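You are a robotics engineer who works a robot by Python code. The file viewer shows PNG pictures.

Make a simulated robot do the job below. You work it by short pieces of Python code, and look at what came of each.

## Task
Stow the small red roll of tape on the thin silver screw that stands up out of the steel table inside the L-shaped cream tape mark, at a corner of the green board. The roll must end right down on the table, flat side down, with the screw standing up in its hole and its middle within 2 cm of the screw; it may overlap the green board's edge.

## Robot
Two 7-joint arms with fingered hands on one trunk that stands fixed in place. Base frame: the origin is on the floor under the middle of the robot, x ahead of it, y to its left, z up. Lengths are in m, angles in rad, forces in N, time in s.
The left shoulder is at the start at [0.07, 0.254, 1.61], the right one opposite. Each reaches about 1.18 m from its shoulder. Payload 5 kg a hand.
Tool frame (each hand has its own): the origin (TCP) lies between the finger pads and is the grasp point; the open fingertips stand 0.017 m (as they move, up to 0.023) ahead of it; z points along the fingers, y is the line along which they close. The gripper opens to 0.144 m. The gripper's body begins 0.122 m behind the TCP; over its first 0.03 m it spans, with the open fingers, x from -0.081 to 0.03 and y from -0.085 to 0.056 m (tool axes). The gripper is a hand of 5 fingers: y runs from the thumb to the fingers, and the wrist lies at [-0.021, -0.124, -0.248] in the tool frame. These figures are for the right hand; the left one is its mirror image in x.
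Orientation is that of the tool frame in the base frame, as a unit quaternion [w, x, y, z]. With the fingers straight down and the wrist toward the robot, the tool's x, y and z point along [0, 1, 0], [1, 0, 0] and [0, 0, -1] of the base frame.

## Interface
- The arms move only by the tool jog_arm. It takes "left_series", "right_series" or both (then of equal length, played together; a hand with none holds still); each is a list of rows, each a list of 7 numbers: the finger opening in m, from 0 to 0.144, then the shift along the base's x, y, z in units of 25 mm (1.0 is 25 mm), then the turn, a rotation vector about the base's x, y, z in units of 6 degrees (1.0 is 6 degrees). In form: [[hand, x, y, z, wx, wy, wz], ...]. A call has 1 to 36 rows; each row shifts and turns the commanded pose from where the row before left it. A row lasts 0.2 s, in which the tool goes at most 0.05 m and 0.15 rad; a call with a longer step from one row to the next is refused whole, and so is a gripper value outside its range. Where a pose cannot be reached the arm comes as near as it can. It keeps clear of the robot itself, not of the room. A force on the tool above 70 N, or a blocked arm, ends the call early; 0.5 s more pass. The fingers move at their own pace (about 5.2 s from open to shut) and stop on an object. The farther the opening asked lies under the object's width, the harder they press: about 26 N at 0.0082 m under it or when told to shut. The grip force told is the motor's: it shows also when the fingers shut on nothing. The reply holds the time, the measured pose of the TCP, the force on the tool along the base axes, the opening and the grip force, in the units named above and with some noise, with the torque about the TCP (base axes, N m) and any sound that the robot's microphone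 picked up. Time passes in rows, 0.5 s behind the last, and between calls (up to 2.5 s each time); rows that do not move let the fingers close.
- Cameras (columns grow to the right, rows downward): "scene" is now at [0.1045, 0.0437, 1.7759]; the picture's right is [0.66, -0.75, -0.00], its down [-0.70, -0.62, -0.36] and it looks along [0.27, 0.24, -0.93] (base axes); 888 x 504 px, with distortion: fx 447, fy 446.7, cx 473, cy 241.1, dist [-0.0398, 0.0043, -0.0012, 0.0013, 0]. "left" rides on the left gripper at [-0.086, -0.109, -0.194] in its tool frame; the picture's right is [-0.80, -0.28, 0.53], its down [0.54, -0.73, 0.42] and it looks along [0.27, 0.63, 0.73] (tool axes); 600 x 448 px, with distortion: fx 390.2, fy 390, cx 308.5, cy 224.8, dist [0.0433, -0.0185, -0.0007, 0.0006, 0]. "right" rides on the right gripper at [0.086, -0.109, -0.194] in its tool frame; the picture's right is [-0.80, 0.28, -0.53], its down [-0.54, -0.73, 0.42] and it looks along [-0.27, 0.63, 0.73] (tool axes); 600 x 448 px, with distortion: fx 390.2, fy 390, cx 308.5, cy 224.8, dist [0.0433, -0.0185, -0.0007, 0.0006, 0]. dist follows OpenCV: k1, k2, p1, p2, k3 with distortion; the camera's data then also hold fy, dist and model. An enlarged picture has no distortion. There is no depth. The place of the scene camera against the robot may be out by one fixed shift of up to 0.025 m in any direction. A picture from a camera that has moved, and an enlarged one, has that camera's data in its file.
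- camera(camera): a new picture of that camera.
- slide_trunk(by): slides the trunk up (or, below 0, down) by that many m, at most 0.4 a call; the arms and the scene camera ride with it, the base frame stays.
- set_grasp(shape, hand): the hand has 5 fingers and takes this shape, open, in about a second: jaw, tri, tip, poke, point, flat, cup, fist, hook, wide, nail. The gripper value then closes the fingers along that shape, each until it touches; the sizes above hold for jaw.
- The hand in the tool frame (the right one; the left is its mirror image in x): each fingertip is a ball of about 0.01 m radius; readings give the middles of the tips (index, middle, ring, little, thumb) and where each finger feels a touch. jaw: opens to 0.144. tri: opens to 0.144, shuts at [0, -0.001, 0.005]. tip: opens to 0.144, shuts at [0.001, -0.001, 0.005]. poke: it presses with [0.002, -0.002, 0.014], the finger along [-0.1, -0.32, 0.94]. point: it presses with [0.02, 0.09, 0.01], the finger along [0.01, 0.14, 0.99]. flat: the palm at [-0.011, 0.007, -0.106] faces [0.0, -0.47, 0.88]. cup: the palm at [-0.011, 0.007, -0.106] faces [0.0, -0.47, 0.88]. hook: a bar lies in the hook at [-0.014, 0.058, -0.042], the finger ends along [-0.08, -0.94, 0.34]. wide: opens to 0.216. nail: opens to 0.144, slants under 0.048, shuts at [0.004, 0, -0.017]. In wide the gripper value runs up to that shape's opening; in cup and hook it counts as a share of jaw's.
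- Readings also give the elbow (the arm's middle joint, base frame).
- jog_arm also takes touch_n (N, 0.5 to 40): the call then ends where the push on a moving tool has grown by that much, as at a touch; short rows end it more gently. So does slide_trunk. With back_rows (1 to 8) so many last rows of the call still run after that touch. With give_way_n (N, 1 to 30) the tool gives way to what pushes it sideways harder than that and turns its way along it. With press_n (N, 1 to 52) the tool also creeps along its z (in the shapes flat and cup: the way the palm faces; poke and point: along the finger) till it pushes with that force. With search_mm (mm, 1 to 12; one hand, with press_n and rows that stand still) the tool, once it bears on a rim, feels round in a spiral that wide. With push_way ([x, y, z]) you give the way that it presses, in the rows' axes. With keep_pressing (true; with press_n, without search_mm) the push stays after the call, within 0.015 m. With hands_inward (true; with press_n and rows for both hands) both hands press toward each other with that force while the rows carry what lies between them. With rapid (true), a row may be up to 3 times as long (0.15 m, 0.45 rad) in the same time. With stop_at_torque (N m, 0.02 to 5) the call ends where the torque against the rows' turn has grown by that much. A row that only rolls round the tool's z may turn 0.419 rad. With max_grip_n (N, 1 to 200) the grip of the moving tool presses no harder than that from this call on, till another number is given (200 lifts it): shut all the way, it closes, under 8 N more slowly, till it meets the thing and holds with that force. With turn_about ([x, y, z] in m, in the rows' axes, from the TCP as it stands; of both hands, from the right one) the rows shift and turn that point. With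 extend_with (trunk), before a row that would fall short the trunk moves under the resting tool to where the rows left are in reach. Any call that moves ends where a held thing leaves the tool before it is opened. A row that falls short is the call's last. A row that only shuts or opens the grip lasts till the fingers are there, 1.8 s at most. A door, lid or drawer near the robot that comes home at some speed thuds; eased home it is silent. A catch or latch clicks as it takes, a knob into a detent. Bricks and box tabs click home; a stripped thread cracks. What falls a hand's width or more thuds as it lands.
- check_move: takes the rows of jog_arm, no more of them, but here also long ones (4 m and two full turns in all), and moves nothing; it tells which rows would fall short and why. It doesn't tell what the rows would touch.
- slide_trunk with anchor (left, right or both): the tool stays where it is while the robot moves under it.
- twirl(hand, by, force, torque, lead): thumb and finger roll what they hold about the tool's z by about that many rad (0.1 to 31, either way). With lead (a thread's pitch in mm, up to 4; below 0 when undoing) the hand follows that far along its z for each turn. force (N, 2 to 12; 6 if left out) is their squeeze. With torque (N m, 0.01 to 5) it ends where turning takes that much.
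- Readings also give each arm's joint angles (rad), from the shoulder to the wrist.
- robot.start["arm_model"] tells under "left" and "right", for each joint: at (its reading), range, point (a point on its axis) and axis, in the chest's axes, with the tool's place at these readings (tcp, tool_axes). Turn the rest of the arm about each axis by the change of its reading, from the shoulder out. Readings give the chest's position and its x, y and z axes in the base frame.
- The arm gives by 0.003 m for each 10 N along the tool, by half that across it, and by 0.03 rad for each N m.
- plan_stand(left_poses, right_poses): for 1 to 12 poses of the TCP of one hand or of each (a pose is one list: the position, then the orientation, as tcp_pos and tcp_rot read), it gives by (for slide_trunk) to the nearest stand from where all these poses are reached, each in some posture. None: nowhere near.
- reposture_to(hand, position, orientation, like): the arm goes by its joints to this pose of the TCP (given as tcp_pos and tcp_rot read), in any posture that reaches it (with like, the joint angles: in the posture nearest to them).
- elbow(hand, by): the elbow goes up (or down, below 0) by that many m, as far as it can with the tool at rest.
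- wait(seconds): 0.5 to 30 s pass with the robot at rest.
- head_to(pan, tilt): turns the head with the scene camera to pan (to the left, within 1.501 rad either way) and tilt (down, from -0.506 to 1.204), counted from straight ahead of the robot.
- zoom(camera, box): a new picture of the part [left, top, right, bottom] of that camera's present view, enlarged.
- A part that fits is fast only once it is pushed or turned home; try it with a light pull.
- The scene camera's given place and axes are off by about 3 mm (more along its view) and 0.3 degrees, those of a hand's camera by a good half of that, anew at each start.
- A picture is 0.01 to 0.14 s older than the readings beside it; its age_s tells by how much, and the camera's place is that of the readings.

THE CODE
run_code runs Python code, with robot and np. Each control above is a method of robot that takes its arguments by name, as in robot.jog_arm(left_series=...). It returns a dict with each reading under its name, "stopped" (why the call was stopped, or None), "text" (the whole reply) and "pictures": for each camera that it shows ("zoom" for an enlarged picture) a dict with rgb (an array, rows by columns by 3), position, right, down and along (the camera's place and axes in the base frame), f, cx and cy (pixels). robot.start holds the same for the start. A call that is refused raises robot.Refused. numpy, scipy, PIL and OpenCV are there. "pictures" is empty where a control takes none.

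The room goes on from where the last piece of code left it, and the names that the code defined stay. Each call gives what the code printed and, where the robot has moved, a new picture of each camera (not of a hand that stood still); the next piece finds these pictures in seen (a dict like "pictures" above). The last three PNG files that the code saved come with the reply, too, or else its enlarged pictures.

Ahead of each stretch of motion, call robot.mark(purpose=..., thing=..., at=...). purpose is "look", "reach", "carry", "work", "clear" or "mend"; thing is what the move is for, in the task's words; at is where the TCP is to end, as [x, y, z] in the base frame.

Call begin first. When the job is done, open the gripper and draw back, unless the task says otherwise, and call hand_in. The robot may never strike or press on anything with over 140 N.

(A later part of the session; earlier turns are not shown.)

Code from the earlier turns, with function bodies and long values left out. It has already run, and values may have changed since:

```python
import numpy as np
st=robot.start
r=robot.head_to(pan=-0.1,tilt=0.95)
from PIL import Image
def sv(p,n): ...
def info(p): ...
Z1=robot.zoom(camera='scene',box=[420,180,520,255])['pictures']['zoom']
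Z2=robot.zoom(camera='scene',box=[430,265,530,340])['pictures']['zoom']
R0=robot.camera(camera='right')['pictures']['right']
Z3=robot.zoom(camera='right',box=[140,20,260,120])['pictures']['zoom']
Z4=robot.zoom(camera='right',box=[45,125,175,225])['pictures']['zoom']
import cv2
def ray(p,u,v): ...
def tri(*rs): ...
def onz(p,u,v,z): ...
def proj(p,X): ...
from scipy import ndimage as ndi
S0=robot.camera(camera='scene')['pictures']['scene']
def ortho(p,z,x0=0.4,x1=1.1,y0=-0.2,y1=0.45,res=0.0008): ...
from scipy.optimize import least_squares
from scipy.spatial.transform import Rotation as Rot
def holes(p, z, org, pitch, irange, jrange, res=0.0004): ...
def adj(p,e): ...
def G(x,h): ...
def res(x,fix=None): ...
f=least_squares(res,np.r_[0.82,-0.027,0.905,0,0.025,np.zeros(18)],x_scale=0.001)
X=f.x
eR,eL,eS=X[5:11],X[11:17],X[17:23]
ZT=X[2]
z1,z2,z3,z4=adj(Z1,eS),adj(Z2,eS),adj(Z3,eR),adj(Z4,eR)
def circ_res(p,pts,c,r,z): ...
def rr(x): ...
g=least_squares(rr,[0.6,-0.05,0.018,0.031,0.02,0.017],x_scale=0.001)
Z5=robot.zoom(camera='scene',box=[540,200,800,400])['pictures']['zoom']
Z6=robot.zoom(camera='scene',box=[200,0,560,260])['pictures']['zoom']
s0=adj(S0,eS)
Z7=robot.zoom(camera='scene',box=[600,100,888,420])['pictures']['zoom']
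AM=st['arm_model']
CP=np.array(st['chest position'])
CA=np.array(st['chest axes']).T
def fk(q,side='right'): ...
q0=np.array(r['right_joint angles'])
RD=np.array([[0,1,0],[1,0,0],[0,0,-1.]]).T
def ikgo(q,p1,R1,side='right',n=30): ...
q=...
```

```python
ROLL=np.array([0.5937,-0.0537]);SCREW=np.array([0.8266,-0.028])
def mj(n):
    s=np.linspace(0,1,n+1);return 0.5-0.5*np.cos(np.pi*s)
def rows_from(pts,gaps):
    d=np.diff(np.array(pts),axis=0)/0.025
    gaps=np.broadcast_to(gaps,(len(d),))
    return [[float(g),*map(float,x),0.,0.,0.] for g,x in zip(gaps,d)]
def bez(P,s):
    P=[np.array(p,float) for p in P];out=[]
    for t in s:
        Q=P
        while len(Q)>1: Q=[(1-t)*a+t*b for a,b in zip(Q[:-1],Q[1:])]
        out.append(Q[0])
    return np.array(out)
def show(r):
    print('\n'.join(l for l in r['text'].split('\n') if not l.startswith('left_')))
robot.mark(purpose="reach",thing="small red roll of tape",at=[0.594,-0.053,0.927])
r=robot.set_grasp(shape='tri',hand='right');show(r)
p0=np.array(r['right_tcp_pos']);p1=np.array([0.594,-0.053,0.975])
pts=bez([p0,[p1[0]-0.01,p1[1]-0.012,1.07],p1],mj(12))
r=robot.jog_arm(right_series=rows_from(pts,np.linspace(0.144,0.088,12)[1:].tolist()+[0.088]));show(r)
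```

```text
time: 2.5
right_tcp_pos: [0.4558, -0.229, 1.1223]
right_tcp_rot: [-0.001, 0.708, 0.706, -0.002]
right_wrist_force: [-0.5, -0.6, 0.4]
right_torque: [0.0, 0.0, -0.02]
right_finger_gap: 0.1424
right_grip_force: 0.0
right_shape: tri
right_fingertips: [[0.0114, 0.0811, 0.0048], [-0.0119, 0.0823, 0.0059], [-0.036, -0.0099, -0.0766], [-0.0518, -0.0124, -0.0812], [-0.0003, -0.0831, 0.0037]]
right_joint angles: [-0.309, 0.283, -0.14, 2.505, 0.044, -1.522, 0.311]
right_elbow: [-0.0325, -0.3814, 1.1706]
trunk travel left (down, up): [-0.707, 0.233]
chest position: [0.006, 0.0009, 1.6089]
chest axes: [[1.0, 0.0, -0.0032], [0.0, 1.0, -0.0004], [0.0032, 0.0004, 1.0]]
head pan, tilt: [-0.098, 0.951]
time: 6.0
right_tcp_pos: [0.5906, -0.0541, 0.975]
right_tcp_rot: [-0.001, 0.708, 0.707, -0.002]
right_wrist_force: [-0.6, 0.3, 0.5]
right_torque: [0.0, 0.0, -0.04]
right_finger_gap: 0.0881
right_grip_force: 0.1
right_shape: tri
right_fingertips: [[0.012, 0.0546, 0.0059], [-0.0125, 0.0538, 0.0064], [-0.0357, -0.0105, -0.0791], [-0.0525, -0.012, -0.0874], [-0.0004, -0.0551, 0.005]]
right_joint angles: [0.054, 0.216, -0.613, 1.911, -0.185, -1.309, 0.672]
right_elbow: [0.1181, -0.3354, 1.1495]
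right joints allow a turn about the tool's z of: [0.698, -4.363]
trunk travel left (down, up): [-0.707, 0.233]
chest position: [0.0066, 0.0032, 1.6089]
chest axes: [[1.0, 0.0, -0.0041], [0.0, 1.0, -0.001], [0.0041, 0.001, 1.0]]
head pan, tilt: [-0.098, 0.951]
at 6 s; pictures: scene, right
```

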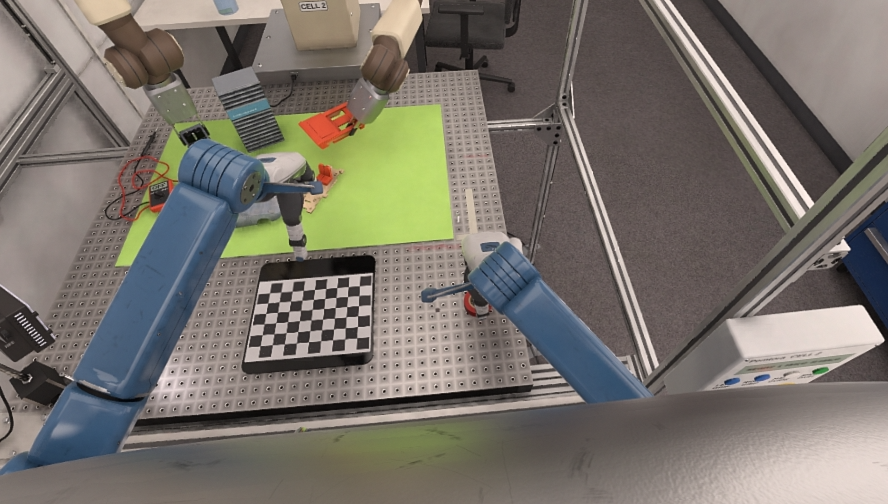

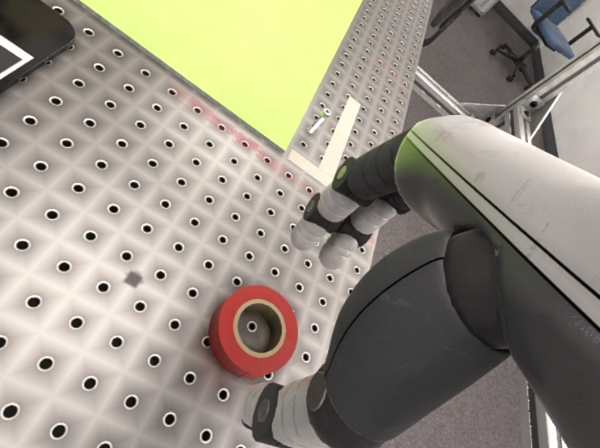

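```python
c=robot.camera(camera='right');R1=c['pictures']['right'];print(c['text']);info(R1)
ps=[robot.camera(camera='right')['pictures']['right'] for _ in range(4)]
print([p['position'] for p in ps],[p['along'] for p in ps])
hR1=holes(adj(R1,eR),ZT,X[:2],X[4],range(-16,6),range(-4,12));print(len(hR1))
def res2(x,fix=None):
    r_=res(x[:23],fix)
    e=x[5:11]+x[23:29]
    return np.r_[r_,((proj(adj(R1,e),G(x,hR1))-hR1[:,2:])/.4).ravel(),x[23:29]/np.array([.0007]*3+[.0015]*3)]
for fix in(0.0254,0.025,None):
    f=least_squares(res2,np.r_[X[:23],np.zeros(6)],args=(fix,),x_scale=0.001)
    Y=f.x;print(fix,f.cost,Y[:4],Y[4],'\nR',Y[5:11],Y[23:29],'\nL',Y[11:17],'\nS',Y[17:23])
Z8=robot.zoom(camera='right',box=[170,200,400,448])['pictures']['zoom']
def overlay(p,circs,pts=(),name='ov.png'):
    im=np.ascontiguousarray(np.asarray(p['rgb']).astype(np.uint8)).copy()
    t=np.linspace(0,2*np.pi,60)
    for c,rad in circs:
        uv=proj(p,np.array(c)+rad*np.stack([np.cos(t),np.sin(t),0*t],1))
        for u,v in uv: cv2.circle(im,(int(round(u)),int(round(v))),1,(0,255,255),-1)
    for P in pts:
        u,v=proj(p,np.array(P))[0];cv2.drawMarker(im,(int(round(u)),int(round(v))),(0,0,255),cv2.MARKER_CROSS,10)
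    Image.fromarray(im).save(name)
def tool(r):
    q=r['right_tcp_rot'];return np.array(r['right_tcp_pos']),Rot.from_quat([q[1],q[2],q[3],q[0]]).as_matrix()
p,R=tool(r)
overlay(adj(Z8,eR),[([*ROLL,ZT+.019],.0308),([*ROLL,ZT+.019],.0172)],[p+R@np.array(t) for t in r['right_fingertips']])
```

```text
taken
{'position': array([0.4833, 0.0329, 1.1692]), 'right': array([ 0.2853, -0.7958,  0.5341]), 'down': array([-0.7263, -0.5431, -0.4212]), 'along': array([ 0.6254, -0.2678, -0.7329]), 'f': 390.2, 'cx': 308.5, 'cy': 224.8, 'fy': 390.0, 'dist': array([ 0.0433, -0.0185, -0.0007,  0.0006,  0.    ]), 'model': 'radial', 'age_s': 0.028} (448, 600, 3)
[array([0.4833, 0.0329, 1.1692]), array([0.4833, 0.0329, 1.1692]), array([0.4833, 0.0329, 1.1692]), array([0.4833, 0.0329, 1.1692])] [array([ 0.6254, -0.2678, -0.7329]), array([ 0.6254, -0.2678, -0.7329]), array([ 0.6254, -0.2678, -0.7329]), array([ 0.6254, -0.2678, -0.7329])]
96
0.0254 130.92648167079028 [ 0.8291 -0.0286  0.8992  0.0007] 0.025399946459048004 
R [-0.0001 -0.0014  0.0016 -0.0036 -0.0012 -0.0032] [ 0.0007  0.0016 -0.0014  0.0002 -0.0003  0.0006] 
L [ 0.0001  0.0013 -0.0014  0.0024  0.001   0.0001] 
S [-0.0005  0.0127 -0.0176 -0.0039 -0.0013  0.0003]
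0.025 128.68200704203258 [ 0.8231 -0.0282  0.9054  0.0002] 0.025000042554914274 
R [ 0.0015  0.0006  0.0014 -0.0027 -0.0008 -0.0035] [-0.0013 -0.0006  0.0007 -0.0012 -0.0005  0.0002] 
L [-0.0015 -0.0007 -0.0012  0.0002  0.0029 -0.0005] 
S [ 0.0043  0.0129 -0.0252 -0.0039 -0.0013 -0.0002]
None 124.93254961261913 [ 0.8257 -0.0284  0.9026  0.0004] 0.025176407886942687 
R [ 0.0008 -0.0003  0.0015 -0.0031 -0.001  -0.0033] [-0.0005  0.0004 -0.0002 -0.0006 -0.0004  0.0004] 
L [-0.0008  0.0002 -0.0013  0.0012  0.002  -0.0003] 
S [ 0.0022  0.0128 -0.0219 -0.0039 -0.0013  0.    ]
at 6 s; pictures: ov.png
```

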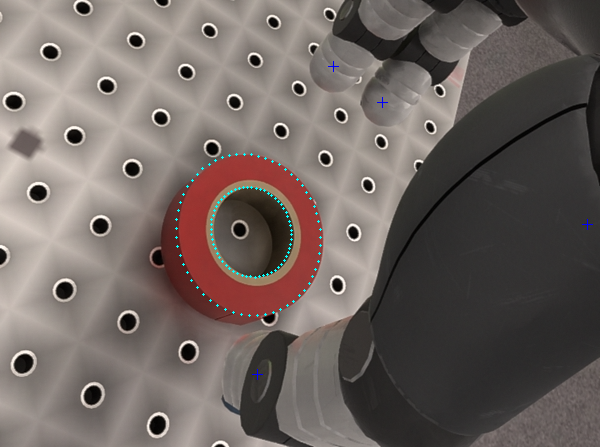

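```python
X=Y[:23];eR,eL,eS=X[5:11],X[11:17],X[17:23];ZT=X[2];SCREW=X[:2].copy();ROLL=np.array([0.5932,-0.0539])
p0=np.array([0.5911,-0.0538,0.975]);p1=np.array([*ROLL,0.9215])
pts=bez([p0,[p1[0],p1[1],0.955],p1],mj(8))
r=robot.jog_arm(right_series=rows_from(pts,0.080),touch_n=3);show(r)
```

```text
time: 8.7
right_tcp_pos: [0.5955, -0.0538, 0.9199]
right_tcp_rot: [-0.002, 0.708, 0.707, -0.002]
right_wrist_force: [0.1, -0.4, 0.4]
right_torque: [-0.02, 0.01, 0.01]
right_finger_gap: 0.0801
right_grip_force: 0.0
right_shape: tri
right_fingertips: [[0.0118, 0.0496, 0.0069], [-0.013, 0.0499, 0.0058], [-0.0357, -0.0105, -0.0791], [-0.0525, -0.012, -0.0874], [-0.0001, -0.0518, 0.0035]]
right_joint angles: [0.04, 0.208, -0.614, 1.792, -0.208, -1.189, 0.696]
right_elbow: [0.1171, -0.3279, 1.1482]
right joints allow a turn about the tool's z of: [0.698, -4.189]
trunk travel left (down, up): [-0.707, 0.233]
chest position: [0.0066, 0.0032, 1.6089]
chest axes: [[1.0, 0.0, -0.004], [0.0, 1.0, -0.001], [0.004, 0.001, 1.0]]
head pan, tilt: [-0.098, 0.951]
at 9 s; pictures: scene, right
```

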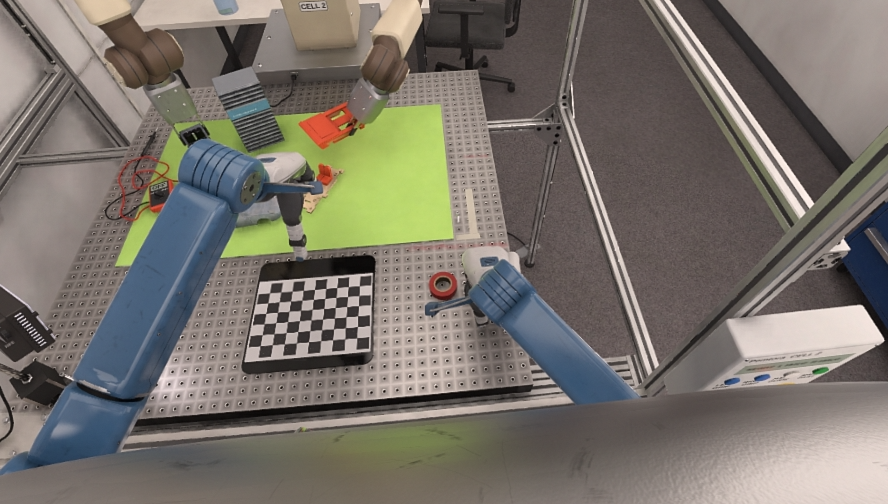

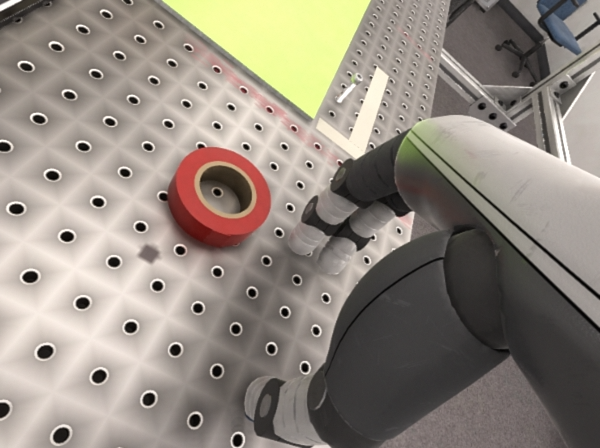

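```python
print(r['stopped'],[k for k in r.keys()])
Ra=seen['right']
Rb=robot.camera(camera='right')['pictures']['right']
def redmask(p):
    a=np.asarray(p['rgb']).astype(float)
    m=(a[...,0]>1.7*a[...,1])&(a[...,0]>1.7*a[...,2])&(a[...,0]>50)
    lab,n=ndi.label(m);s=ndi.sum(m,lab,range(1,n+1));return lab==(1+np.argmax(s))
print(ndi.center_of_mass(redmask(Ra)),ndi.center_of_mass(redmask(Rb)))
Z9=robot.zoom(camera='right',box=[140,130,310,260])['pictures']['zoom']
Z10=robot.zoom(camera='scene',box=[400,255,490,320])['pictures']['zoom']
def core_edge(p):
    m=redmask(p);h=ndi.binary_fill_holes(m)&~m
    lab,n=ndi.label(h);s=ndi.sum(h,lab,range(1,n+1));h=lab==(1+np.argmax(s))
    cs,_=cv2.findContours(h.astype(np.uint8),cv2.RETR_EXTERNAL,cv2.CHAIN_APPROX_NONE)
    return cs[0][::3,0].astype(float)
def fitcirc(p,uv,z):
    P=np.array([onz(p,u,v,z)[:2] for u,v in uv])
    g=least_squares(lambda x:np.linalg.norm(P-x[:2],axis=1)-x[2],[*P.mean(0),0.02],loss='soft_l1',f_scale=0.0003)
    return g.x,g.fun.std()
a=fitcirc(adj(Z9,eR),core_edge(Z9),ZT+.019);print(a)
b=fitcirc(adj(Z10,eS),core_edge(Z10),ZT+.019);print(b)
ROLL=a[0][:2]
overlay(adj(Z9,eR),[([*ROLL,ZT+.019],.0308),([*ROLL,ZT+.019],.0172),([*ROLL,ZT],.0308)],name='ov.png')
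overlay(adj(Z10,eS),[([*ROLL,ZT+.019],.0308),([*ROLL,ZT+.019],.0172)],name='ov2.png')
```

```text
None ['stopped', 'text', 'time', 'left_tcp_pos', 'left_tcp_rot', 'left_wrist_force', 'left_torque', 'left_finger_gap', 'left_grip_force', 'left_shape', 'left_fingertips', 'left_joint angles', 'left_elbow', 'right_tcp_pos', 'right_tcp_rot', 'right_wrist_force', 'right_torque', 'right_finger_gap', 'right_grip_force', 'right_shape', 'right_fingertips', 'right_joint angles', 'right_elbow', "right joints allow a turn about the tool's z of", 'trunk travel left (down, up)', 'chest position', 'chest axes', 'head pan, tilt', 'pictures']
(np.float64(201.2711253504205), np.float64(214.157989587505)) (np.float64(201.35463834902825), np.float64(214.13945101182128))
(array([0.6402, 0.0192, 0.0201]), np.float64(5.353162751167741e-05))
(array([0.6411, 0.0191, 0.02  ]), np.float64(9.270657052659152e-05))
at 9 s; pictures: ov.png, ov2.png
```

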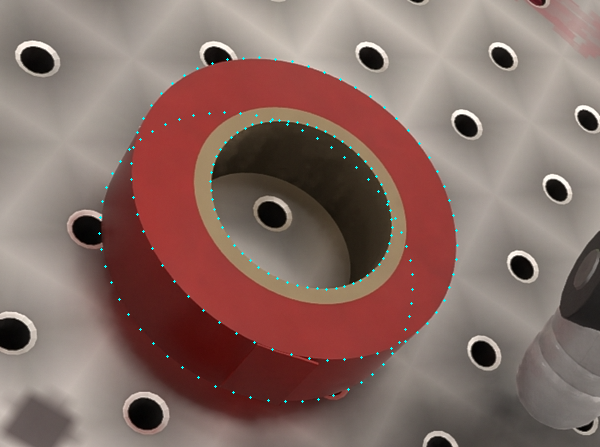

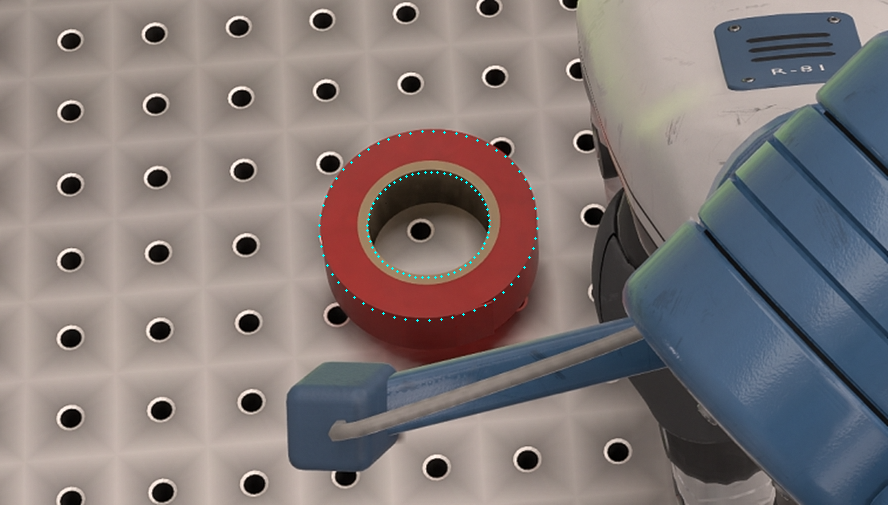

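```python
ROLL=np.array([0.6405,0.0192])
robot.mark(purpose="mend",thing="small red roll of tape",at=[0.6405,0.0192,0.921])
p0=np.array([0.5950,-0.0538,0.9205]);p1=np.array([*ROLL,0.9210])
pts=bez([p0,p0+[0.03,0.005,0.035],p1+[0,-0.015,0.04],p1],mj(9))
r=robot.jog_arm(right_series=rows_from(pts,0.080));show(r)
Z9=robot.zoom(camera='right',box=[200,200,400,448])['pictures']['zoom']
try: print(fitcirc(adj(Z9,eR),core_edge(Z9),ZT+.019))
except Exception as e: print(e)
p,R=tool(r)
overlay(adj(Z9,eR),[([*ROLL,ZT+.019],.0308),([*ROLL,ZT+.019],.0172),([*ROLL,ZT],.0308)],[p+R@np.array(t) for t in r['right_fingertips']])
```

```text
time: 11.0
right_tcp_pos: [0.6394, 0.0181, 0.9225]
right_tcp_rot: [-0.002, 0.708, 0.707, -0.002]
right_wrist_force: [0.4, -0.8, -0.5]
right_torque: [0.05, 0.03, 0.04]
right_finger_gap: 0.0801
right_grip_force: 0.1
right_shape: tri
right_fingertips: [[0.0118, 0.0496, 0.0069], [-0.013, 0.0499, 0.0058], [-0.0357, -0.0105, -0.0791], [-0.0525, -0.012, -0.0874], [-0.0001, -0.0518, 0.0035]]
right_joint angles: [0.255, 0.187, -0.829, 1.628, -0.176, -1.234, 0.892]
right_elbow: [0.2082, -0.3136, 1.1674]
right joints allow a turn about the tool's z of: [0.698, -4.014]
trunk travel left (down, up): [-0.707, 0.233]
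chest position: [0.0086, 0.0015, 1.6104]
chest axes: [[1.0, 0.0, -0.0045], [0.0, 1.0, -0.0012], [0.0045, 0.0012, 1.0]]
head pan, tilt: [-0.098, 0.951]
(array([0.6426, 0.0198, 0.0201]), np.float64(0.00010337450434877408))
at 11 s; pictures: scene, right, ov.png
```

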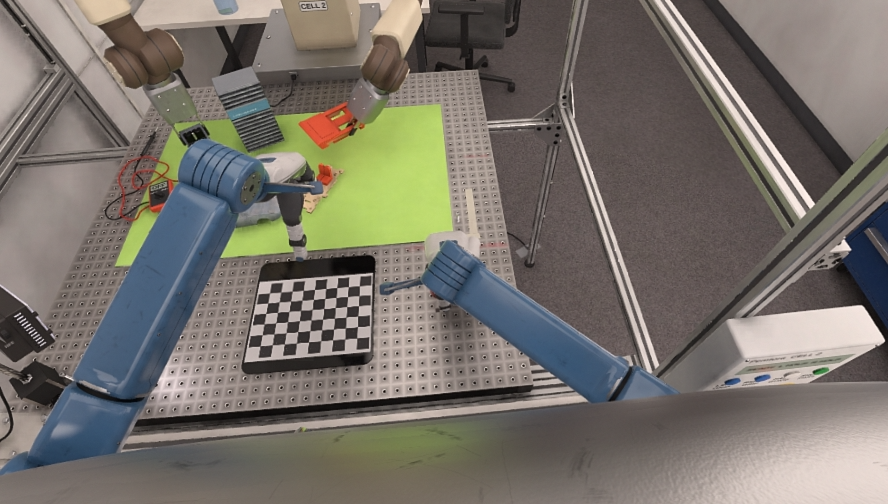

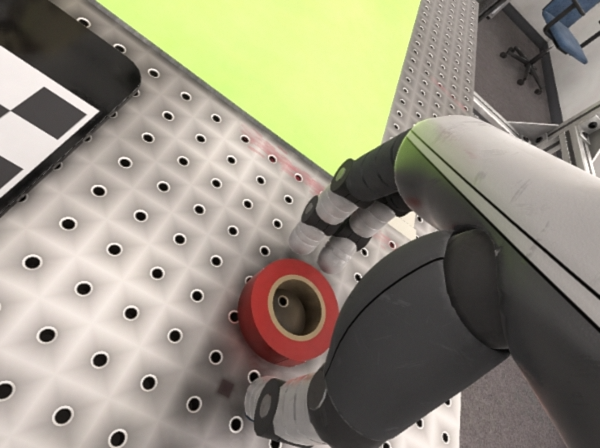

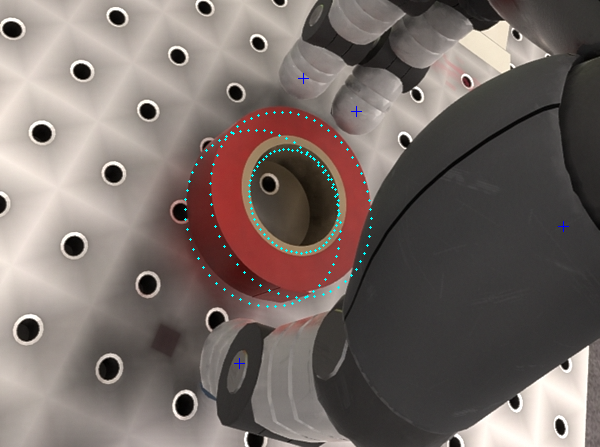

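```python
robot.mark(purpose="reach",thing="small red roll of tape",at=[0.641,0.019,0.920])
rows=[[0.045,0.0015/.025,0.001/.025,-0.0025/.025,0,0,0]]+[[0.045,0,0,0,0,0,0]]*5
r=robot.jog_arm(right_series=rows,max_grip_n=10);show(r)
Z9=robot.zoom(camera='right',box=[200,200,400,448])['pictures']['zoom']
a=fitcirc(adj(Z9,eR),core_edge(Z9),ZT+.019);print(a)
p,R=tool(r);c=a[0][:2]
overlay(adj(Z9,eR),[([*c,ZT+.019],.0308),([*c,ZT+.019],.0172),([*c,ZT],.0308)],[p+R@np.array(t) for t in r['right_fingertips']])
```

```text
time: 12.7
right_tcp_pos: [0.6408, 0.0207, 0.919]
right_tcp_rot: [-0.001, 0.708, 0.707, -0.002]
right_wrist_force: [0.6, -0.8, -0.3]
right_mean force: [-0.01, 0.25, -0.06]
right_torque: [0.0, -0.02, -0.01]
right_finger_gap: 0.0551
right_grip_force: 9.6
right_shape: tri
right_fingertips: [[0.013, 0.0359, 0.0054], [-0.012, 0.0361, 0.0047], [-0.035, -0.0089, -0.0886], [-0.0521, -0.0098, -0.0973], [0.0011, -0.0392, 0.0042]]
right_touch: [[0.0108, 0.0294, 0.0046], [-0.0097, 0.0282, 0.0051], -, -, [0.0003, -0.0313, 0.0043]]
right_joint angles: [0.257, 0.183, -0.831, 1.62, -0.18, -1.227, 0.894]
right_elbow: [0.212, -0.3114, 1.1669]
right joints allow a turn about the tool's z of: [0.698, -3.84]
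trunk travel left (down, up): [-0.707, 0.233]
chest position: [0.0084, 0.0017, 1.6104]
chest axes: [[1.0, 0.0, -0.0044], [0.0, 1.0, -0.0012], [0.0044, 0.0012, 1.0]]
head pan, tilt: [-0.098, 0.951]
(array([0.6403, 0.0206, 0.02  ]), np.float64(0.00010141091699949711))
at 13 s; pictures: scene, right, ov.png
```

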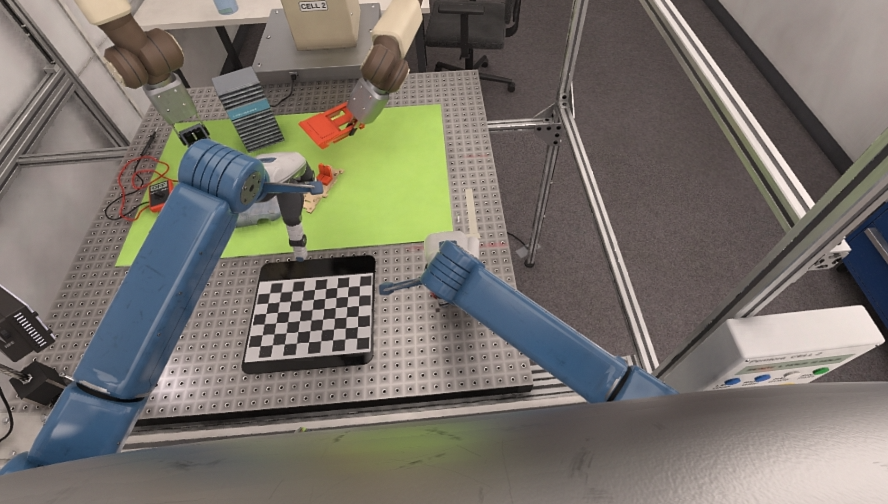

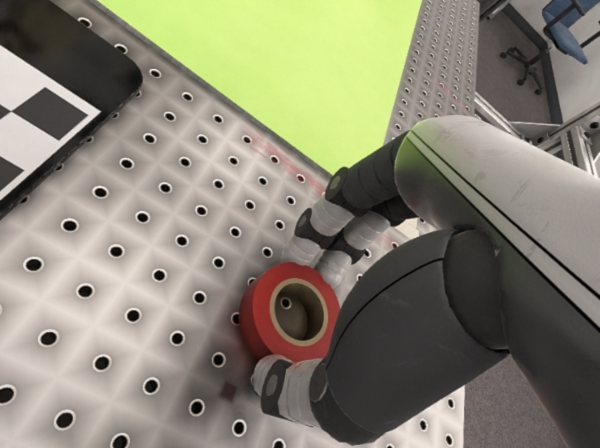

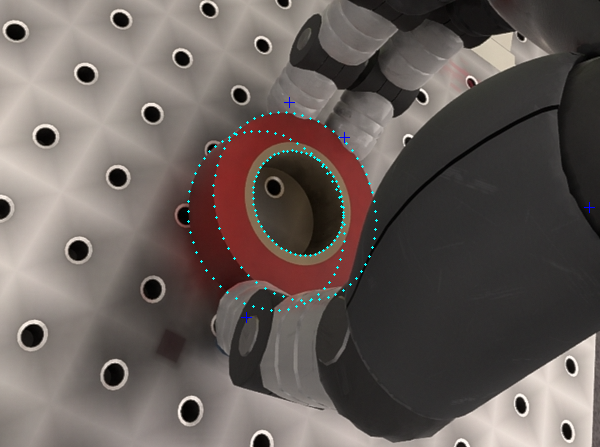

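```python
rg=r
def crop(p,box,k,n):
    Image.fromarray(np.asarray(p['rgb']).astype(np.uint8)).crop(box).resize(((box[2]-box[0])*k,(box[3]-box[1])*k),Image.BICUBIC).save(n)
crop(R0,(310,30,450,150),6,'a.png')
Za=robot.zoom(camera='scene',box=[500,80,600,160])['pictures']['zoom'];sv(Za,'b.png')
Zb=robot.zoom(camera='scene',box=[560,280,800,420])['pictures']['zoom'];sv(Zb,'c.png')
q=np.array(r['right_joint angles'])
for yaw in(-30,-20,-10,0,10):
    R1_=Rot.from_euler('z',yaw,degrees=True).as_matrix()@RD
    qq=q
    for p in[(0.826,-0.034,0.97),(0.826,-0.036,0.922)]:
        qq=ikgo(qq,np.array(p),R1_);P=fk(qq)[2];print(yaw,p,qq.round(2),P[3].round(3),P[4].round(3),P[5].round(3))
```

```text
-30 (0.826, -0.034, 0.97) [ 0.55 -0.03 -0.63  1.16 -0.29 -1.35  1.16] [ 0.341 -0.221  1.227] [ 0.463 -0.152  1.201] [0.708 0.01  1.218]
-30 (0.826, -0.036, 0.922) [ 0.55 -0.04 -0.64  1.04 -0.31 -1.24  1.21] [ 0.34  -0.214  1.227] [ 0.46  -0.15   1.186] [0.708 0.008 1.17 ]
-20 (0.826, -0.034, 0.97) [ 0.55  0.03 -0.66  1.21 -0.19 -1.27  1.02] [ 0.338 -0.247  1.223] [ 0.46  -0.177  1.199] [ 0.702 -0.012  1.218]
-20 (0.826, -0.036, 0.922) [ 0.54  0.02 -0.67  1.09 -0.21 -1.17  1.06] [ 0.336 -0.239  1.222] [ 0.456 -0.174  1.183] [ 0.702 -0.014  1.17 ]
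-10 (0.826, -0.034, 0.97) [ 0.55  0.09 -0.69  1.24 -0.08 -1.19  0.87] [ 0.338 -0.272  1.224] [ 0.46  -0.203  1.2  ] [ 0.7   -0.033  1.218]
-10 (0.826, -0.036, 0.922) [ 0.54  0.07 -0.71  1.13 -0.1  -1.08  0.9 ] [ 0.335 -0.264  1.222] [ 0.456 -0.199  1.183] [ 0.7   -0.035  1.17 ]
0 (0.826, -0.034, 0.97) [ 0.56  0.14 -0.73  1.26  0.06 -1.11  0.71] [ 0.342 -0.297  1.229] [ 0.464 -0.227  1.204] [ 0.702 -0.055  1.218]
0 (0.826, -0.036, 0.922) [ 0.55  0.12 -0.74  1.15  0.03 -1.    0.73] [ 0.338 -0.287  1.225] [ 0.459 -0.223  1.186] [ 0.702 -0.057  1.17 ]
10 (0.826, -0.034, 0.97) [ 0.59  0.19 -0.77  1.27  0.21 -1.03  0.55] [ 0.349 -0.319  1.237] [ 0.471 -0.251  1.21 ] [ 0.707 -0.077  1.218]
10 (0.826, -0.036, 0.922) [ 0.57  0.17 -0.78  1.15  0.19 -0.92  0.55] [ 0.345 -0.308  1.232] [ 0.466 -0.245  1.191] [ 0.707 -0.079  1.17 ]
at 13 s; pictures: a.png, b.png, c.png
```

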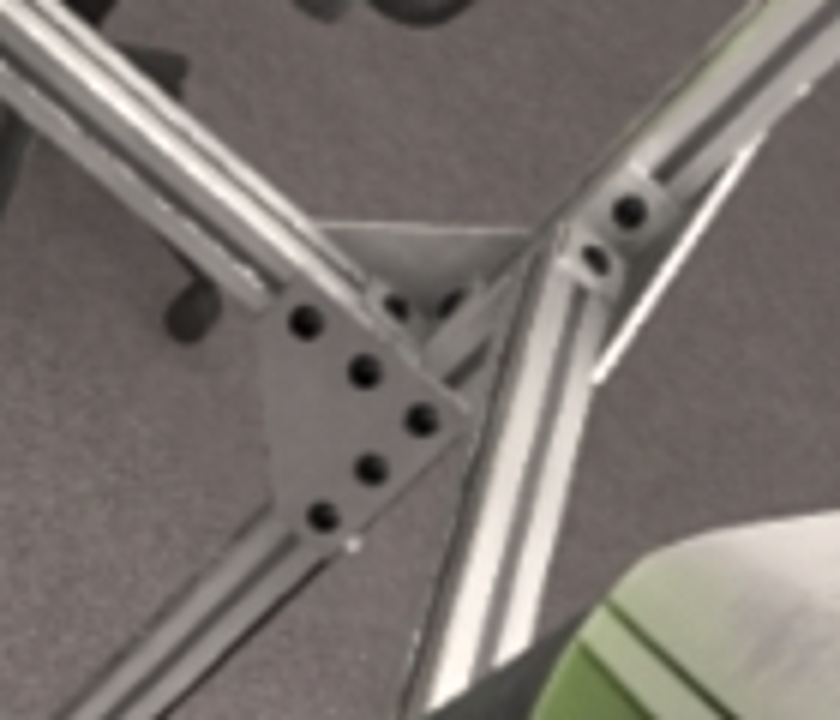

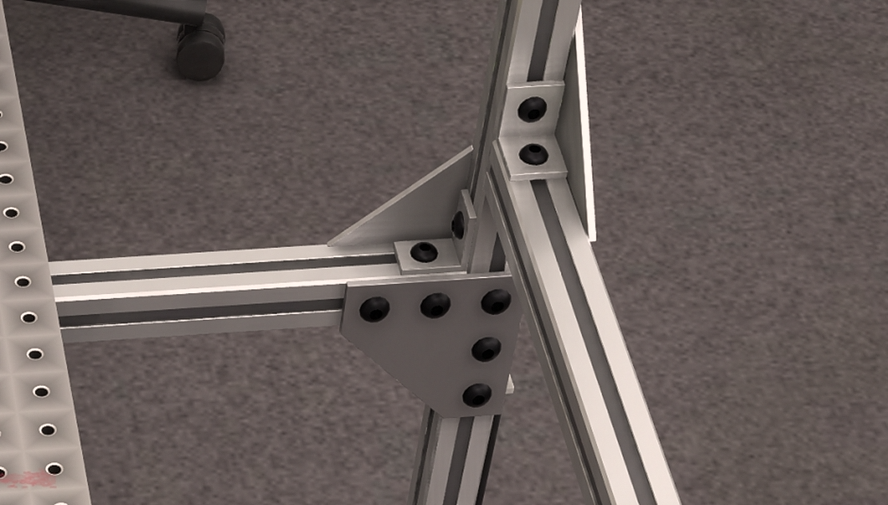

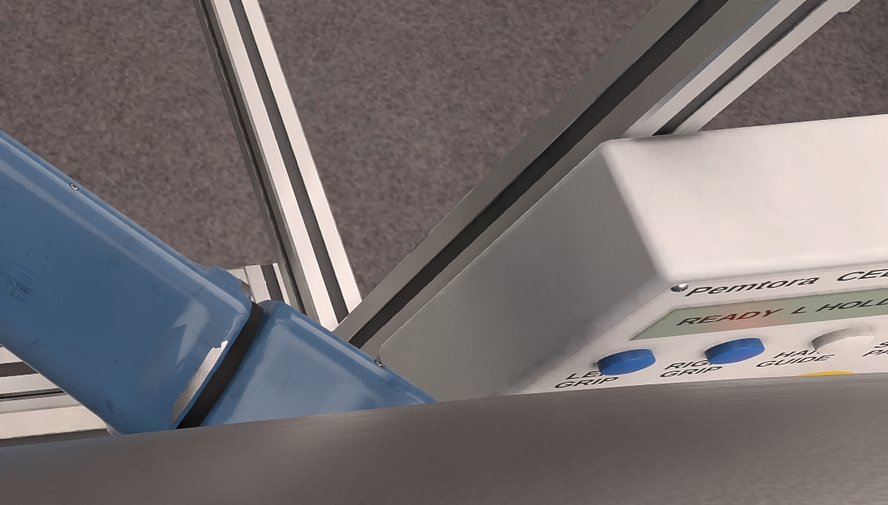

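```python
za,zb,r0=adj(Za,eS),adj(Zb,eS),adj(R0,eR)
for a,b in[((532,109),(629,212)),((533,154),(595,260)),((496,301),(422,420)),((374,308),(305,322))]:
    print(tri(ray(za,*a),ray(r0,310+(b[0]+.5)/6-.5,30+(b[1]+.5)/6-.5)))
def ony(p,u,v,y):
    o,d=ray(p,u,v);return o+d*(y-o[1])/d[1]
for y in(-0.36,-0.375,-0.39):
    print(y,'post far edge',ony(zb,637,0,y),'post near edge',ony(zb,765,5,y),'box top corners',ony(zb,604,141,y),ony(zb,668,280,y),'beam join',ony(zb,333,331,y))
# width of forearm
P=fk(q)[2];print(P[3],P[4],proj(zb,P[3:6]))
print(np.linalg.norm(onz(zb,268,300,1.19)-onz(zb,120,432,1.19)))
```

```text
(array([ 1.2193, -0.3733,  0.9525]), [np.float64(5.655777238991427e-05), np.float64(5.65577723898356e-05)])
(array([ 1.2058, -0.3735,  0.9374]), [np.float64(3.275671244794143e-05), np.float64(3.2756712447899276e-05)])
(array([ 1.2181, -0.3744,  0.8387]), [np.float64(0.0002249776885170234), np.float64(0.00022497768851718677)])
(array([ 1.2201, -0.3125,  0.8372]), [np.float64(0.0003389283353540261), np.float64(0.00033892833535382176)])
-0.36 post far edge [ 0.3994 -0.36    1.2857] post near edge [ 0.3658 -0.36    1.3396] box top corners [ 0.3686 -0.36    1.2325] [ 0.3141 -0.36    1.2318] beam join [ 0.3925 -0.36    0.9464]
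-0.375 post far edge [ 0.4097 -0.375   1.2658] post near edge [ 0.3747 -0.375   1.3218] box top corners [ 0.3776 -0.375   1.2104] [ 0.321  -0.375   1.2097] beam join [ 0.4025 -0.375   0.9125]
-0.39 post far edge [ 0.42   -0.39    1.2458] post near edge [ 0.3837 -0.39    1.3041] box top corners [ 0.3867 -0.39    1.1883] [ 0.3278 -0.39    1.1875] beam join [ 0.4126 -0.39    0.8787]
[ 0.2119 -0.3131  1.1658] [ 0.315  -0.2168  1.1445] [[ 577.6193  637.4262]
 [ 214.0378  390.0651]
 [-360.9289  -21.2926]]
0.08136788709333974
at 13 s; pictures: none, as the robot has not moved
```

```python
Q=[[-0.309,0.283,-0.14,2.505,0.044,-1.522,0.311],[0.054,0.216,-0.613,1.911,-0.185,-1.309,0.672],[0.04,0.208,-0.614,1.792,-0.208,-1.189,0.696],[0.255,0.187,-0.829,1.628,-0.176,-1.234,0.892],[0.257,0.183,-0.831,1.62,-0.18,-1.227,0.894]]
Q=np.array(Q)
def swivel(q,side='right'):
    P=fk(q,side)[2];S,E,W=P[1],P[3],P[5];n=(W-S)/np.linalg.norm(W-S)
    d=np.array([0,0,-1.]);d-=n*(d@n);d/=np.linalg.norm(d);e=E-S-n*((E-S)@n)
    return np.degrees(np.arctan2(np.cross(d,e)@n,d@e)),np.linalg.norm(e)
print('left',swivel(np.array(r['left_joint angles']),'left'))
for a,b in zip(Q[:-1],Q[1:]):
    p,R,_,_=fk(b);pr=ikgo(a,p,R);print(swivel(a),swivel(b),'pred',swivel(pr),'\n  ',(b-a).round(3),(pr-a).round(3))
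def null(q,amt,n=40):
    p,R,_,_=fk(q);q=q.copy()
    for _ in range(n):
        pp,_,P,A=fk(q);J=np.vstack([np.cross(A,pp-P).T,A.T]);v=np.linalg.svd(J)[2][-1];v=v/v[1]
        q=ikgo(q+v*amt/n,p,R,n=1)
    return q
ql=ikgo(Q[-1],np.array([0.66,0.015,0.975]),RD)
qe=ikgo(ql,np.array([0.826,-0.033,0.975]),RD)
for t in(0.2,0.1,0,-0.1,-0.2):
    qq=null(qe,t-qe[1]);print(t,qq.round(3),fk(qq)[2][3],swivel(qq))
qq=null(qe,-0.08-qe[1])
for s in np.linspace(0,1,7):
    p,R,P,_=fk(ql+(qq-ql)*s);print(p,np.degrees(Rot.from_matrix(R@RD.T).as_rotvec()).round(1),P[3])
```

```text
left (np.float64(37.12222235155888), np.float64(0.34721292751378163))
(np.float64(-17.516979260517758), np.float64(0.41382498116966715)) (np.float64(-16.011906638002827), np.float64(0.3461634160137159)) pred (np.float64(0.4573315202697461), np.float64(0.34616356544573146)) 
   [ 0.363 -0.067 -0.473 -0.594 -0.229  0.213  0.361] [ 0.251 -0.263 -0.281 -0.594 -0.313  0.268  0.114]
(np.float64(-16.011906638002827), np.float64(0.3461634160137159)) (np.float64(-15.783426188536861), np.float64(0.3285220181911846)) pred (np.float64(-16.2483197400033), np.float64(0.328522013615945)) 
   [-0.014 -0.008 -0.001 -0.119 -0.023  0.12   0.024] [-0.01  -0.003 -0.007 -0.119 -0.021  0.119  0.031]
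(np.float64(-15.783426188536861), np.float64(0.3285220181911846)) (np.float64(-23.947289784650483), np.float64(0.3022776704363998)) pred (np.float64(-11.160944923476425), np.float64(0.30227781660667324)) 
   [ 0.215 -0.021 -0.215 -0.164  0.032 -0.045  0.196] [ 0.109 -0.136 -0.041 -0.164 -0.054 -0.008  0.021]
(np.float64(-23.947289784650483), np.float64(0.3022776704363998)) (np.float64(-23.861087956794428), np.float64(0.30094313891812347)) pred (np.float64(-23.865869504438667), np.float64(0.30094313890496366)) 
   [ 0.002 -0.004 -0.002 -0.008 -0.004  0.007  0.002] [ 0.002 -0.004 -0.002 -0.008 -0.004  0.007  0.002]
0.2 [ 0.623  0.2   -0.856  1.273  0.127 -1.109  0.811] [ 0.3603 -0.3204  1.2461] (np.float64(-39.252573423277966), np.float64(0.23858301778071733))
0.1 [ 0.529  0.1   -0.645  1.273  0.01  -1.119  0.647] [ 0.3312 -0.2792  1.2197] (np.float64(-25.541793620622926), np.float64(0.2385816234631745))
0 [ 0.466 -0.    -0.472  1.273 -0.091 -1.114  0.505] [ 0.3093 -0.2374  1.2054] (np.float64(-13.672863925081158), np.float64(0.2385808984920726))
-0.1 [ 0.424 -0.101 -0.318  1.273 -0.183 -1.098  0.375] [ 0.2926 -0.1955  1.1998] (np.float64(-2.7525627441148375), np.float64(0.2385807569863038))
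-0.2 [ 0.399 -0.201 -0.172  1.273 -0.268 -1.073  0.252] [ 0.2805 -0.1541  1.2014] (np.float64(7.641488074536087), np.float64(0.23858116327208628))
[0.66  0.015 0.975] [ 0.  0. -0.] [ 0.2353 -0.3149  1.1741]
[0.6991 0.0054 0.9807] [-0.3 -0.8 -0.4] [ 0.2466 -0.2962  1.1763]
[ 0.7337 -0.0047  0.9845] [-0.6 -1.2 -0.7] [ 0.2574 -0.2775  1.1794]
[ 0.7637 -0.0145  0.9861] [-0.7 -1.3 -0.8] [ 0.2678 -0.2589  1.1834]
[ 0.789  -0.023   0.9851] [-0.6 -1.2 -0.8] [ 0.2776 -0.2404  1.1883]
[ 0.8098 -0.0295  0.9814] [-0.4 -0.7 -0.5] [ 0.2869 -0.2221  1.1939]
[ 0.826 -0.033  0.975] [ 0. -0. -0.] [ 0.2956 -0.2039  1.2004]
at 13 s; pictures: none, as the robot has not moved
```

```python
pc=np.array(r['right_tcp_pos'])
def maxout(p):
    W=np.array(p)+RD@np.array([-0.021,-0.124,-0.248]);P=fk(Q[-1])[2];S=P[1]
    a=np.linalg.norm(P[3]-S);b=np.linalg.norm(P[5]-P[3]);d=np.linalg.norm(W-S);n=(W-S)/d
    t=(a*a-b*b+d*d)/(2*d);rad=np.sqrt(max(a*a-t*t,0))
    return round(d,3),round(a+b,3),round((S+n*t)[1]-rad*np.sqrt(1-n[1]**2),3)
for p in[(0.826,-0.034,0.975),(0.826,0.05,0.93),(0.826,0.10,0.93),(0.826,-0.034,0.85),(0.826,-0.034,0.82),(0.88,-0.034,0.92),(0.90,-0.034,0.92),(0.64,0.25,0.92)]:
    c=robot.check_move(right_series=[[0.045,*((np.array(p)-pc)/.025),0,0,0]])
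    print(p,maxout(p),c['text'].split('right fingertips')[0],list(c.keys()))
```

```text
(0.826, -0.034, 0.975) (np.float64(0.766), np.float64(0.903), np.float64(-0.379)) every row is in reach
 ['stopped', 'text', 'every row is in reach', 'right fingertips at the last pose, as now bent (base frame)', 'pictures']
(0.826, 0.05, 0.93) (np.float64(0.815), np.float64(0.903), np.float64(-0.287)) every row is in reach
 ['stopped', 'text', 'every row is in reach', 'right fingertips at the last pose, as now bent (base frame)', 'pictures']
(0.826, 0.1, 0.93) (np.float64(0.834), np.float64(0.903), np.float64(-0.238)) every row is in reach
 ['stopped', 'text', 'every row is in reach', 'right fingertips at the last pose, as now bent (base frame)', 'pictures']
(0.826, -0.034, 0.85) (np.float64(0.836), np.float64(0.903), np.float64(-0.315)) every row is in reach
 ['stopped', 'text', 'every row is in reach', 'right fingertips at the last pose, as now bent (base frame)', 'pictures']
(0.826, -0.034, 0.82) (np.float64(0.855), np.float64(0.903), np.float64(-0.291)) every row is in reach
 ['stopped', 'text', 'every row is in reach', 'right fingertips at the last pose, as now bent (base frame)', 'pictures']
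(0.88, -0.034, 0.92) (np.float64(0.839), np.float64(0.903), np.float64(-0.312)) every row is in reach
 ['stopped', 'text', 'every row is in reach', 'right fingertips at the last pose, as now bent (base frame)', 'pictures']
(0.9, -0.034, 0.92) (np.float64(0.855), np.float64(0.903), np.float64(-0.29)) every row is in reach
 ['stopped', 'text', 'every row is in reach', 'right fingertips at the last pose, as now bent (base frame)', 'pictures']
(0.64, 0.25, 0.92) (np.float64(0.791), np.float64(0.903), np.float64(-0.172)) every row is in reach
 ['stopped', 'text', 'every row is in reach', 'right fingertips at the last pose, as now bent (base frame)', 'pictures']
at 13 s; pictures: scene
```

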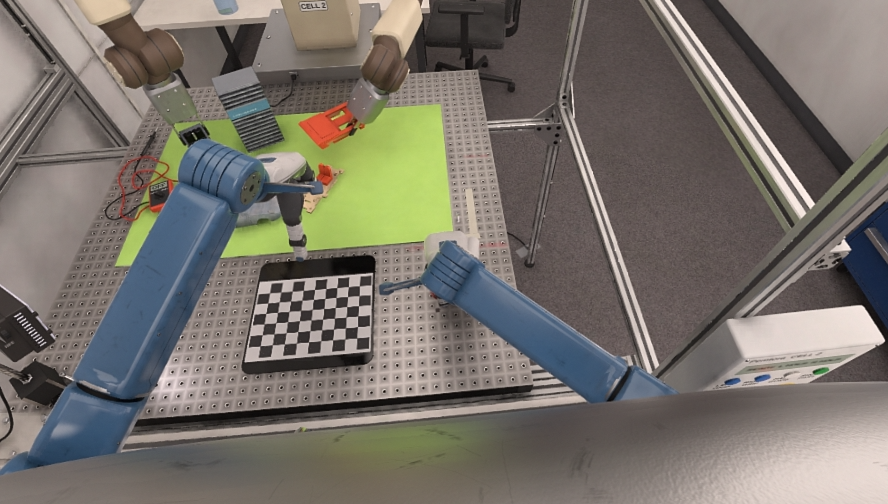

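```python
pc,Rc=tool(r)
def probe(q):
    p,R,P,_=fk(np.array(q))
    w=Rot.from_matrix(R@Rc.T).as_rotvec()
    c=robot.check_move(right_series=[[0.045,*((p-pc)/.025),*(w/np.radians(6))]])
    return p,P[3],c['text'].split('right fingertips')[0].strip()
for q1 in(0.25,0.5,0.7):
    for q2 in(0.2,0.1,0.0,-0.1,-0.2):
        print(q1,q2,*probe([q1,q2,-1.4,0.35,0,-0.6,0.9]))
```

```text
0.25 0.2 [ 0.3137 -0.4064  0.4956] [ 0.1918 -0.3125  1.1598] every row is in reach
0.25 0.1 [ 0.3161 -0.2919  0.4863] [ 0.1927 -0.2658  1.1563] every row is in reach
0.25 0.0 [ 0.3156 -0.177   0.4882] [ 0.1924 -0.2189  1.1574] every row is in reach
0.25 -0.1 [ 0.3124 -0.0629  0.5012] [ 0.191  -0.1723  1.163 ] every row is in reach
0.25 -0.2 [0.3063 0.0493 0.5251] [ 0.1884 -0.1266  1.1731] right hand would fall short: row 1 (row 1: the arm would meet the robot's body; short by 0.021 m and 0.035 rad; the last pose is in reach with the trunk moved by -0.1 m; with extend_with the robot looks for a place from which the rows are in reach)
0.5 0.2 [ 0.5817 -0.4064  0.5903] [ 0.2992 -0.3126  1.2037] every row is in reach
0.5 0.1 [ 0.5863 -0.2919  0.5819] [ 0.301  -0.2658  1.2005] every row is in reach
0.5 0.0 [ 0.5854 -0.1771  0.5836] [ 0.3004 -0.2189  1.2015] every row is in reach
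0.5 -0.1 [ 0.579  -0.0629  0.5954] [ 0.2977 -0.1724  1.2066] every row is in reach
0.5 -0.2 [0.5672 0.0493 0.617 ] [ 0.2927 -0.1266  1.2157] every row is in reach
0.7 0.2 [ 0.774  -0.4064  0.7121] [ 0.3753 -0.3126  1.2571] every row is in reach
0.7 0.1 [ 0.7801 -0.292   0.7048] [ 0.3776 -0.2658  1.2544] every row is in reach
0.7 0.0 [ 0.7789 -0.1771  0.7063] [ 0.3769 -0.2189  1.2553] every row is in reach
0.7 -0.1 [ 0.7704 -0.063   0.7165] [ 0.3732 -0.1724  1.2597] every row is in reach
0.7 -0.2 [0.7545 0.0492 0.7354] [ 0.3665 -0.1266  1.2677] every row is in reach
at 13 s; pictures: scene
```

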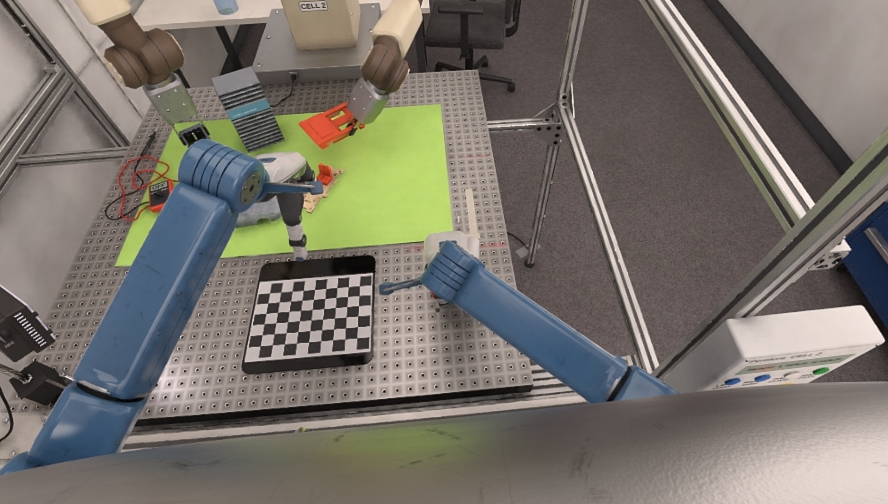

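```python
robot.mark(purpose="carry",thing="small red roll of tape",at=[0.826,-0.036,0.921])
p0=np.array(r['right_tcp_pos']);p1=np.array([0.648,0.0207,0.966])
pts=bez([p0,p0+[0,0,0.03],p1],mj(4))
r=robot.jog_arm(right_series=rows_from(pts,0.045));show(r)
assert r['stopped'] is None and r['right_finger_gap']>0.05 and 'right_touch' in r
RY=Rot.from_euler('z',-20,degrees=True).as_matrix()@RD
pe=np.array([0.826,-0.033,0.966])
ql=np.array(r['right_joint angles'])
qe=ikgo(ql,pe,RY);qq=null(qe,-0.08-qe[1]);print(qq)
path=[fk(ql+(qq-ql)*s) for s in np.linspace(0,1,7)]
for p,R,P,_ in path: print(p,np.degrees(Rot.from_matrix(R@RD.T).as_rotvec()).round(1),P[3])
assert min(p[0][2] for p in path)>0.96
x,y,z,w=Rot.from_matrix(RY).as_quat()
r=robot.reposture_to(hand='right',position=pe.tolist(),orientation=[w,x,y,z],like=qq.tolist());show(r)
```

```text
time: 13.8
right_tcp_pos: [0.65, 0.0194, 0.9676]
right_tcp_rot: [-0.002, 0.708, 0.707, -0.001]
right_wrist_force: [0.4, 0.3, 0.8]
right_torque: [-0.02, 0.01, -0.01]
right_finger_gap: 0.0549
right_grip_force: 9.7
right_shape: tri
right_fingertips: [[0.0121, 0.0359, 0.0054], [-0.0134, 0.0363, 0.0062], [-0.035, -0.0056, -0.0927], [-0.053, -0.0089, -0.1005], [0.0011, -0.0392, 0.0042]]
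right_touch: [[0.0108, 0.0286, 0.0049], [-0.0097, 0.0294, 0.0054], -, -, [-0.0004, -0.0318, 0.0037]]
right_joint angles: [0.281, 0.182, -0.808, 1.698, -0.148, -1.318, 0.852]
right_elbow: [0.2209, -0.3119, 1.1692]
right joints allow a turn about the tool's z of: [0.698, -4.014]
trunk travel left (down, up): [-0.707, 0.233]
chest position: [0.0087, 0.0018, 1.6104]
chest axes: [[1.0, 0.0, -0.0046], [0.0, 1.0, -0.0013], [0.0046, 0.0013, 1.0]]
head pan, tilt: [-0.098, 0.951]
[ 0.4767 -0.0802 -0.4664  1.1982 -0.3402 -1.2234  0.879 ]
[0.6456 0.0194 0.9687] [-0.  -0.1 -0.1] [ 0.2231 -0.3132  1.1695]
[0.688  0.0073 0.9709] [-0.3 -1.1 -4. ] [ 0.2393 -0.2943  1.1732]
[ 0.7255 -0.0044  0.9724] [-0.5 -1.6 -7.8] [ 0.2551 -0.2753  1.1783]
[ 0.7579 -0.0151  0.973 ] [ -0.5  -1.8 -11.3] [ 0.2704 -0.2565  1.1846]
[ 0.7854 -0.0239  0.9722] [ -0.4  -1.5 -14.5] [ 0.285  -0.2376  1.1921]
[ 0.8081 -0.0301  0.9699] [ -0.3  -0.9 -17.4] [ 0.299  -0.2189  1.2007]
[ 0.826 -0.033  0.966] [  0.  -0. -20.] [ 0.3123 -0.2003  1.2104]
time: 15.6
right_tcp_pos: [0.8262, -0.0324, 0.9652]
right_tcp_rot: [-0.001, 0.819, 0.573, -0.003]
right_wrist_force: [-0.4, 0.0, 0.0]
right_torque: [-0.02, -0.03, -0.04]
right_finger_gap: 0.0549
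right_grip_force: 10.2
right_shape: tri
right_fingertips: [[0.0121, 0.0359, 0.0054], [-0.0134, 0.0363, 0.0062], [-0.035, -0.0056, -0.0927], [-0.053, -0.0089, -0.1005], [0.0011, -0.0392, 0.0042]]
right_touch: [[0.0093, 0.029, 0.0042], [-0.011, 0.0297, 0.006], -, -, [-0.0002, -0.0312, 0.0039]]
right_joint angles: [0.522, 0.016, -0.627, 1.225, -0.218, -1.269, 0.99]
right_elbow: [0.3293, -0.2397, 1.2188]
trunk travel left (down, up): [-0.707, 0.233]
chest position: [0.0082, 0.0028, 1.6096]
chest axes: [[1.0, 0.0, -0.0052], [0.0, 1.0, -0.0014], [0.0052, 0.0014, 1.0]]
head pan, tilt: [-0.098, 0.951]
at 16 s; pictures: scene, right
```

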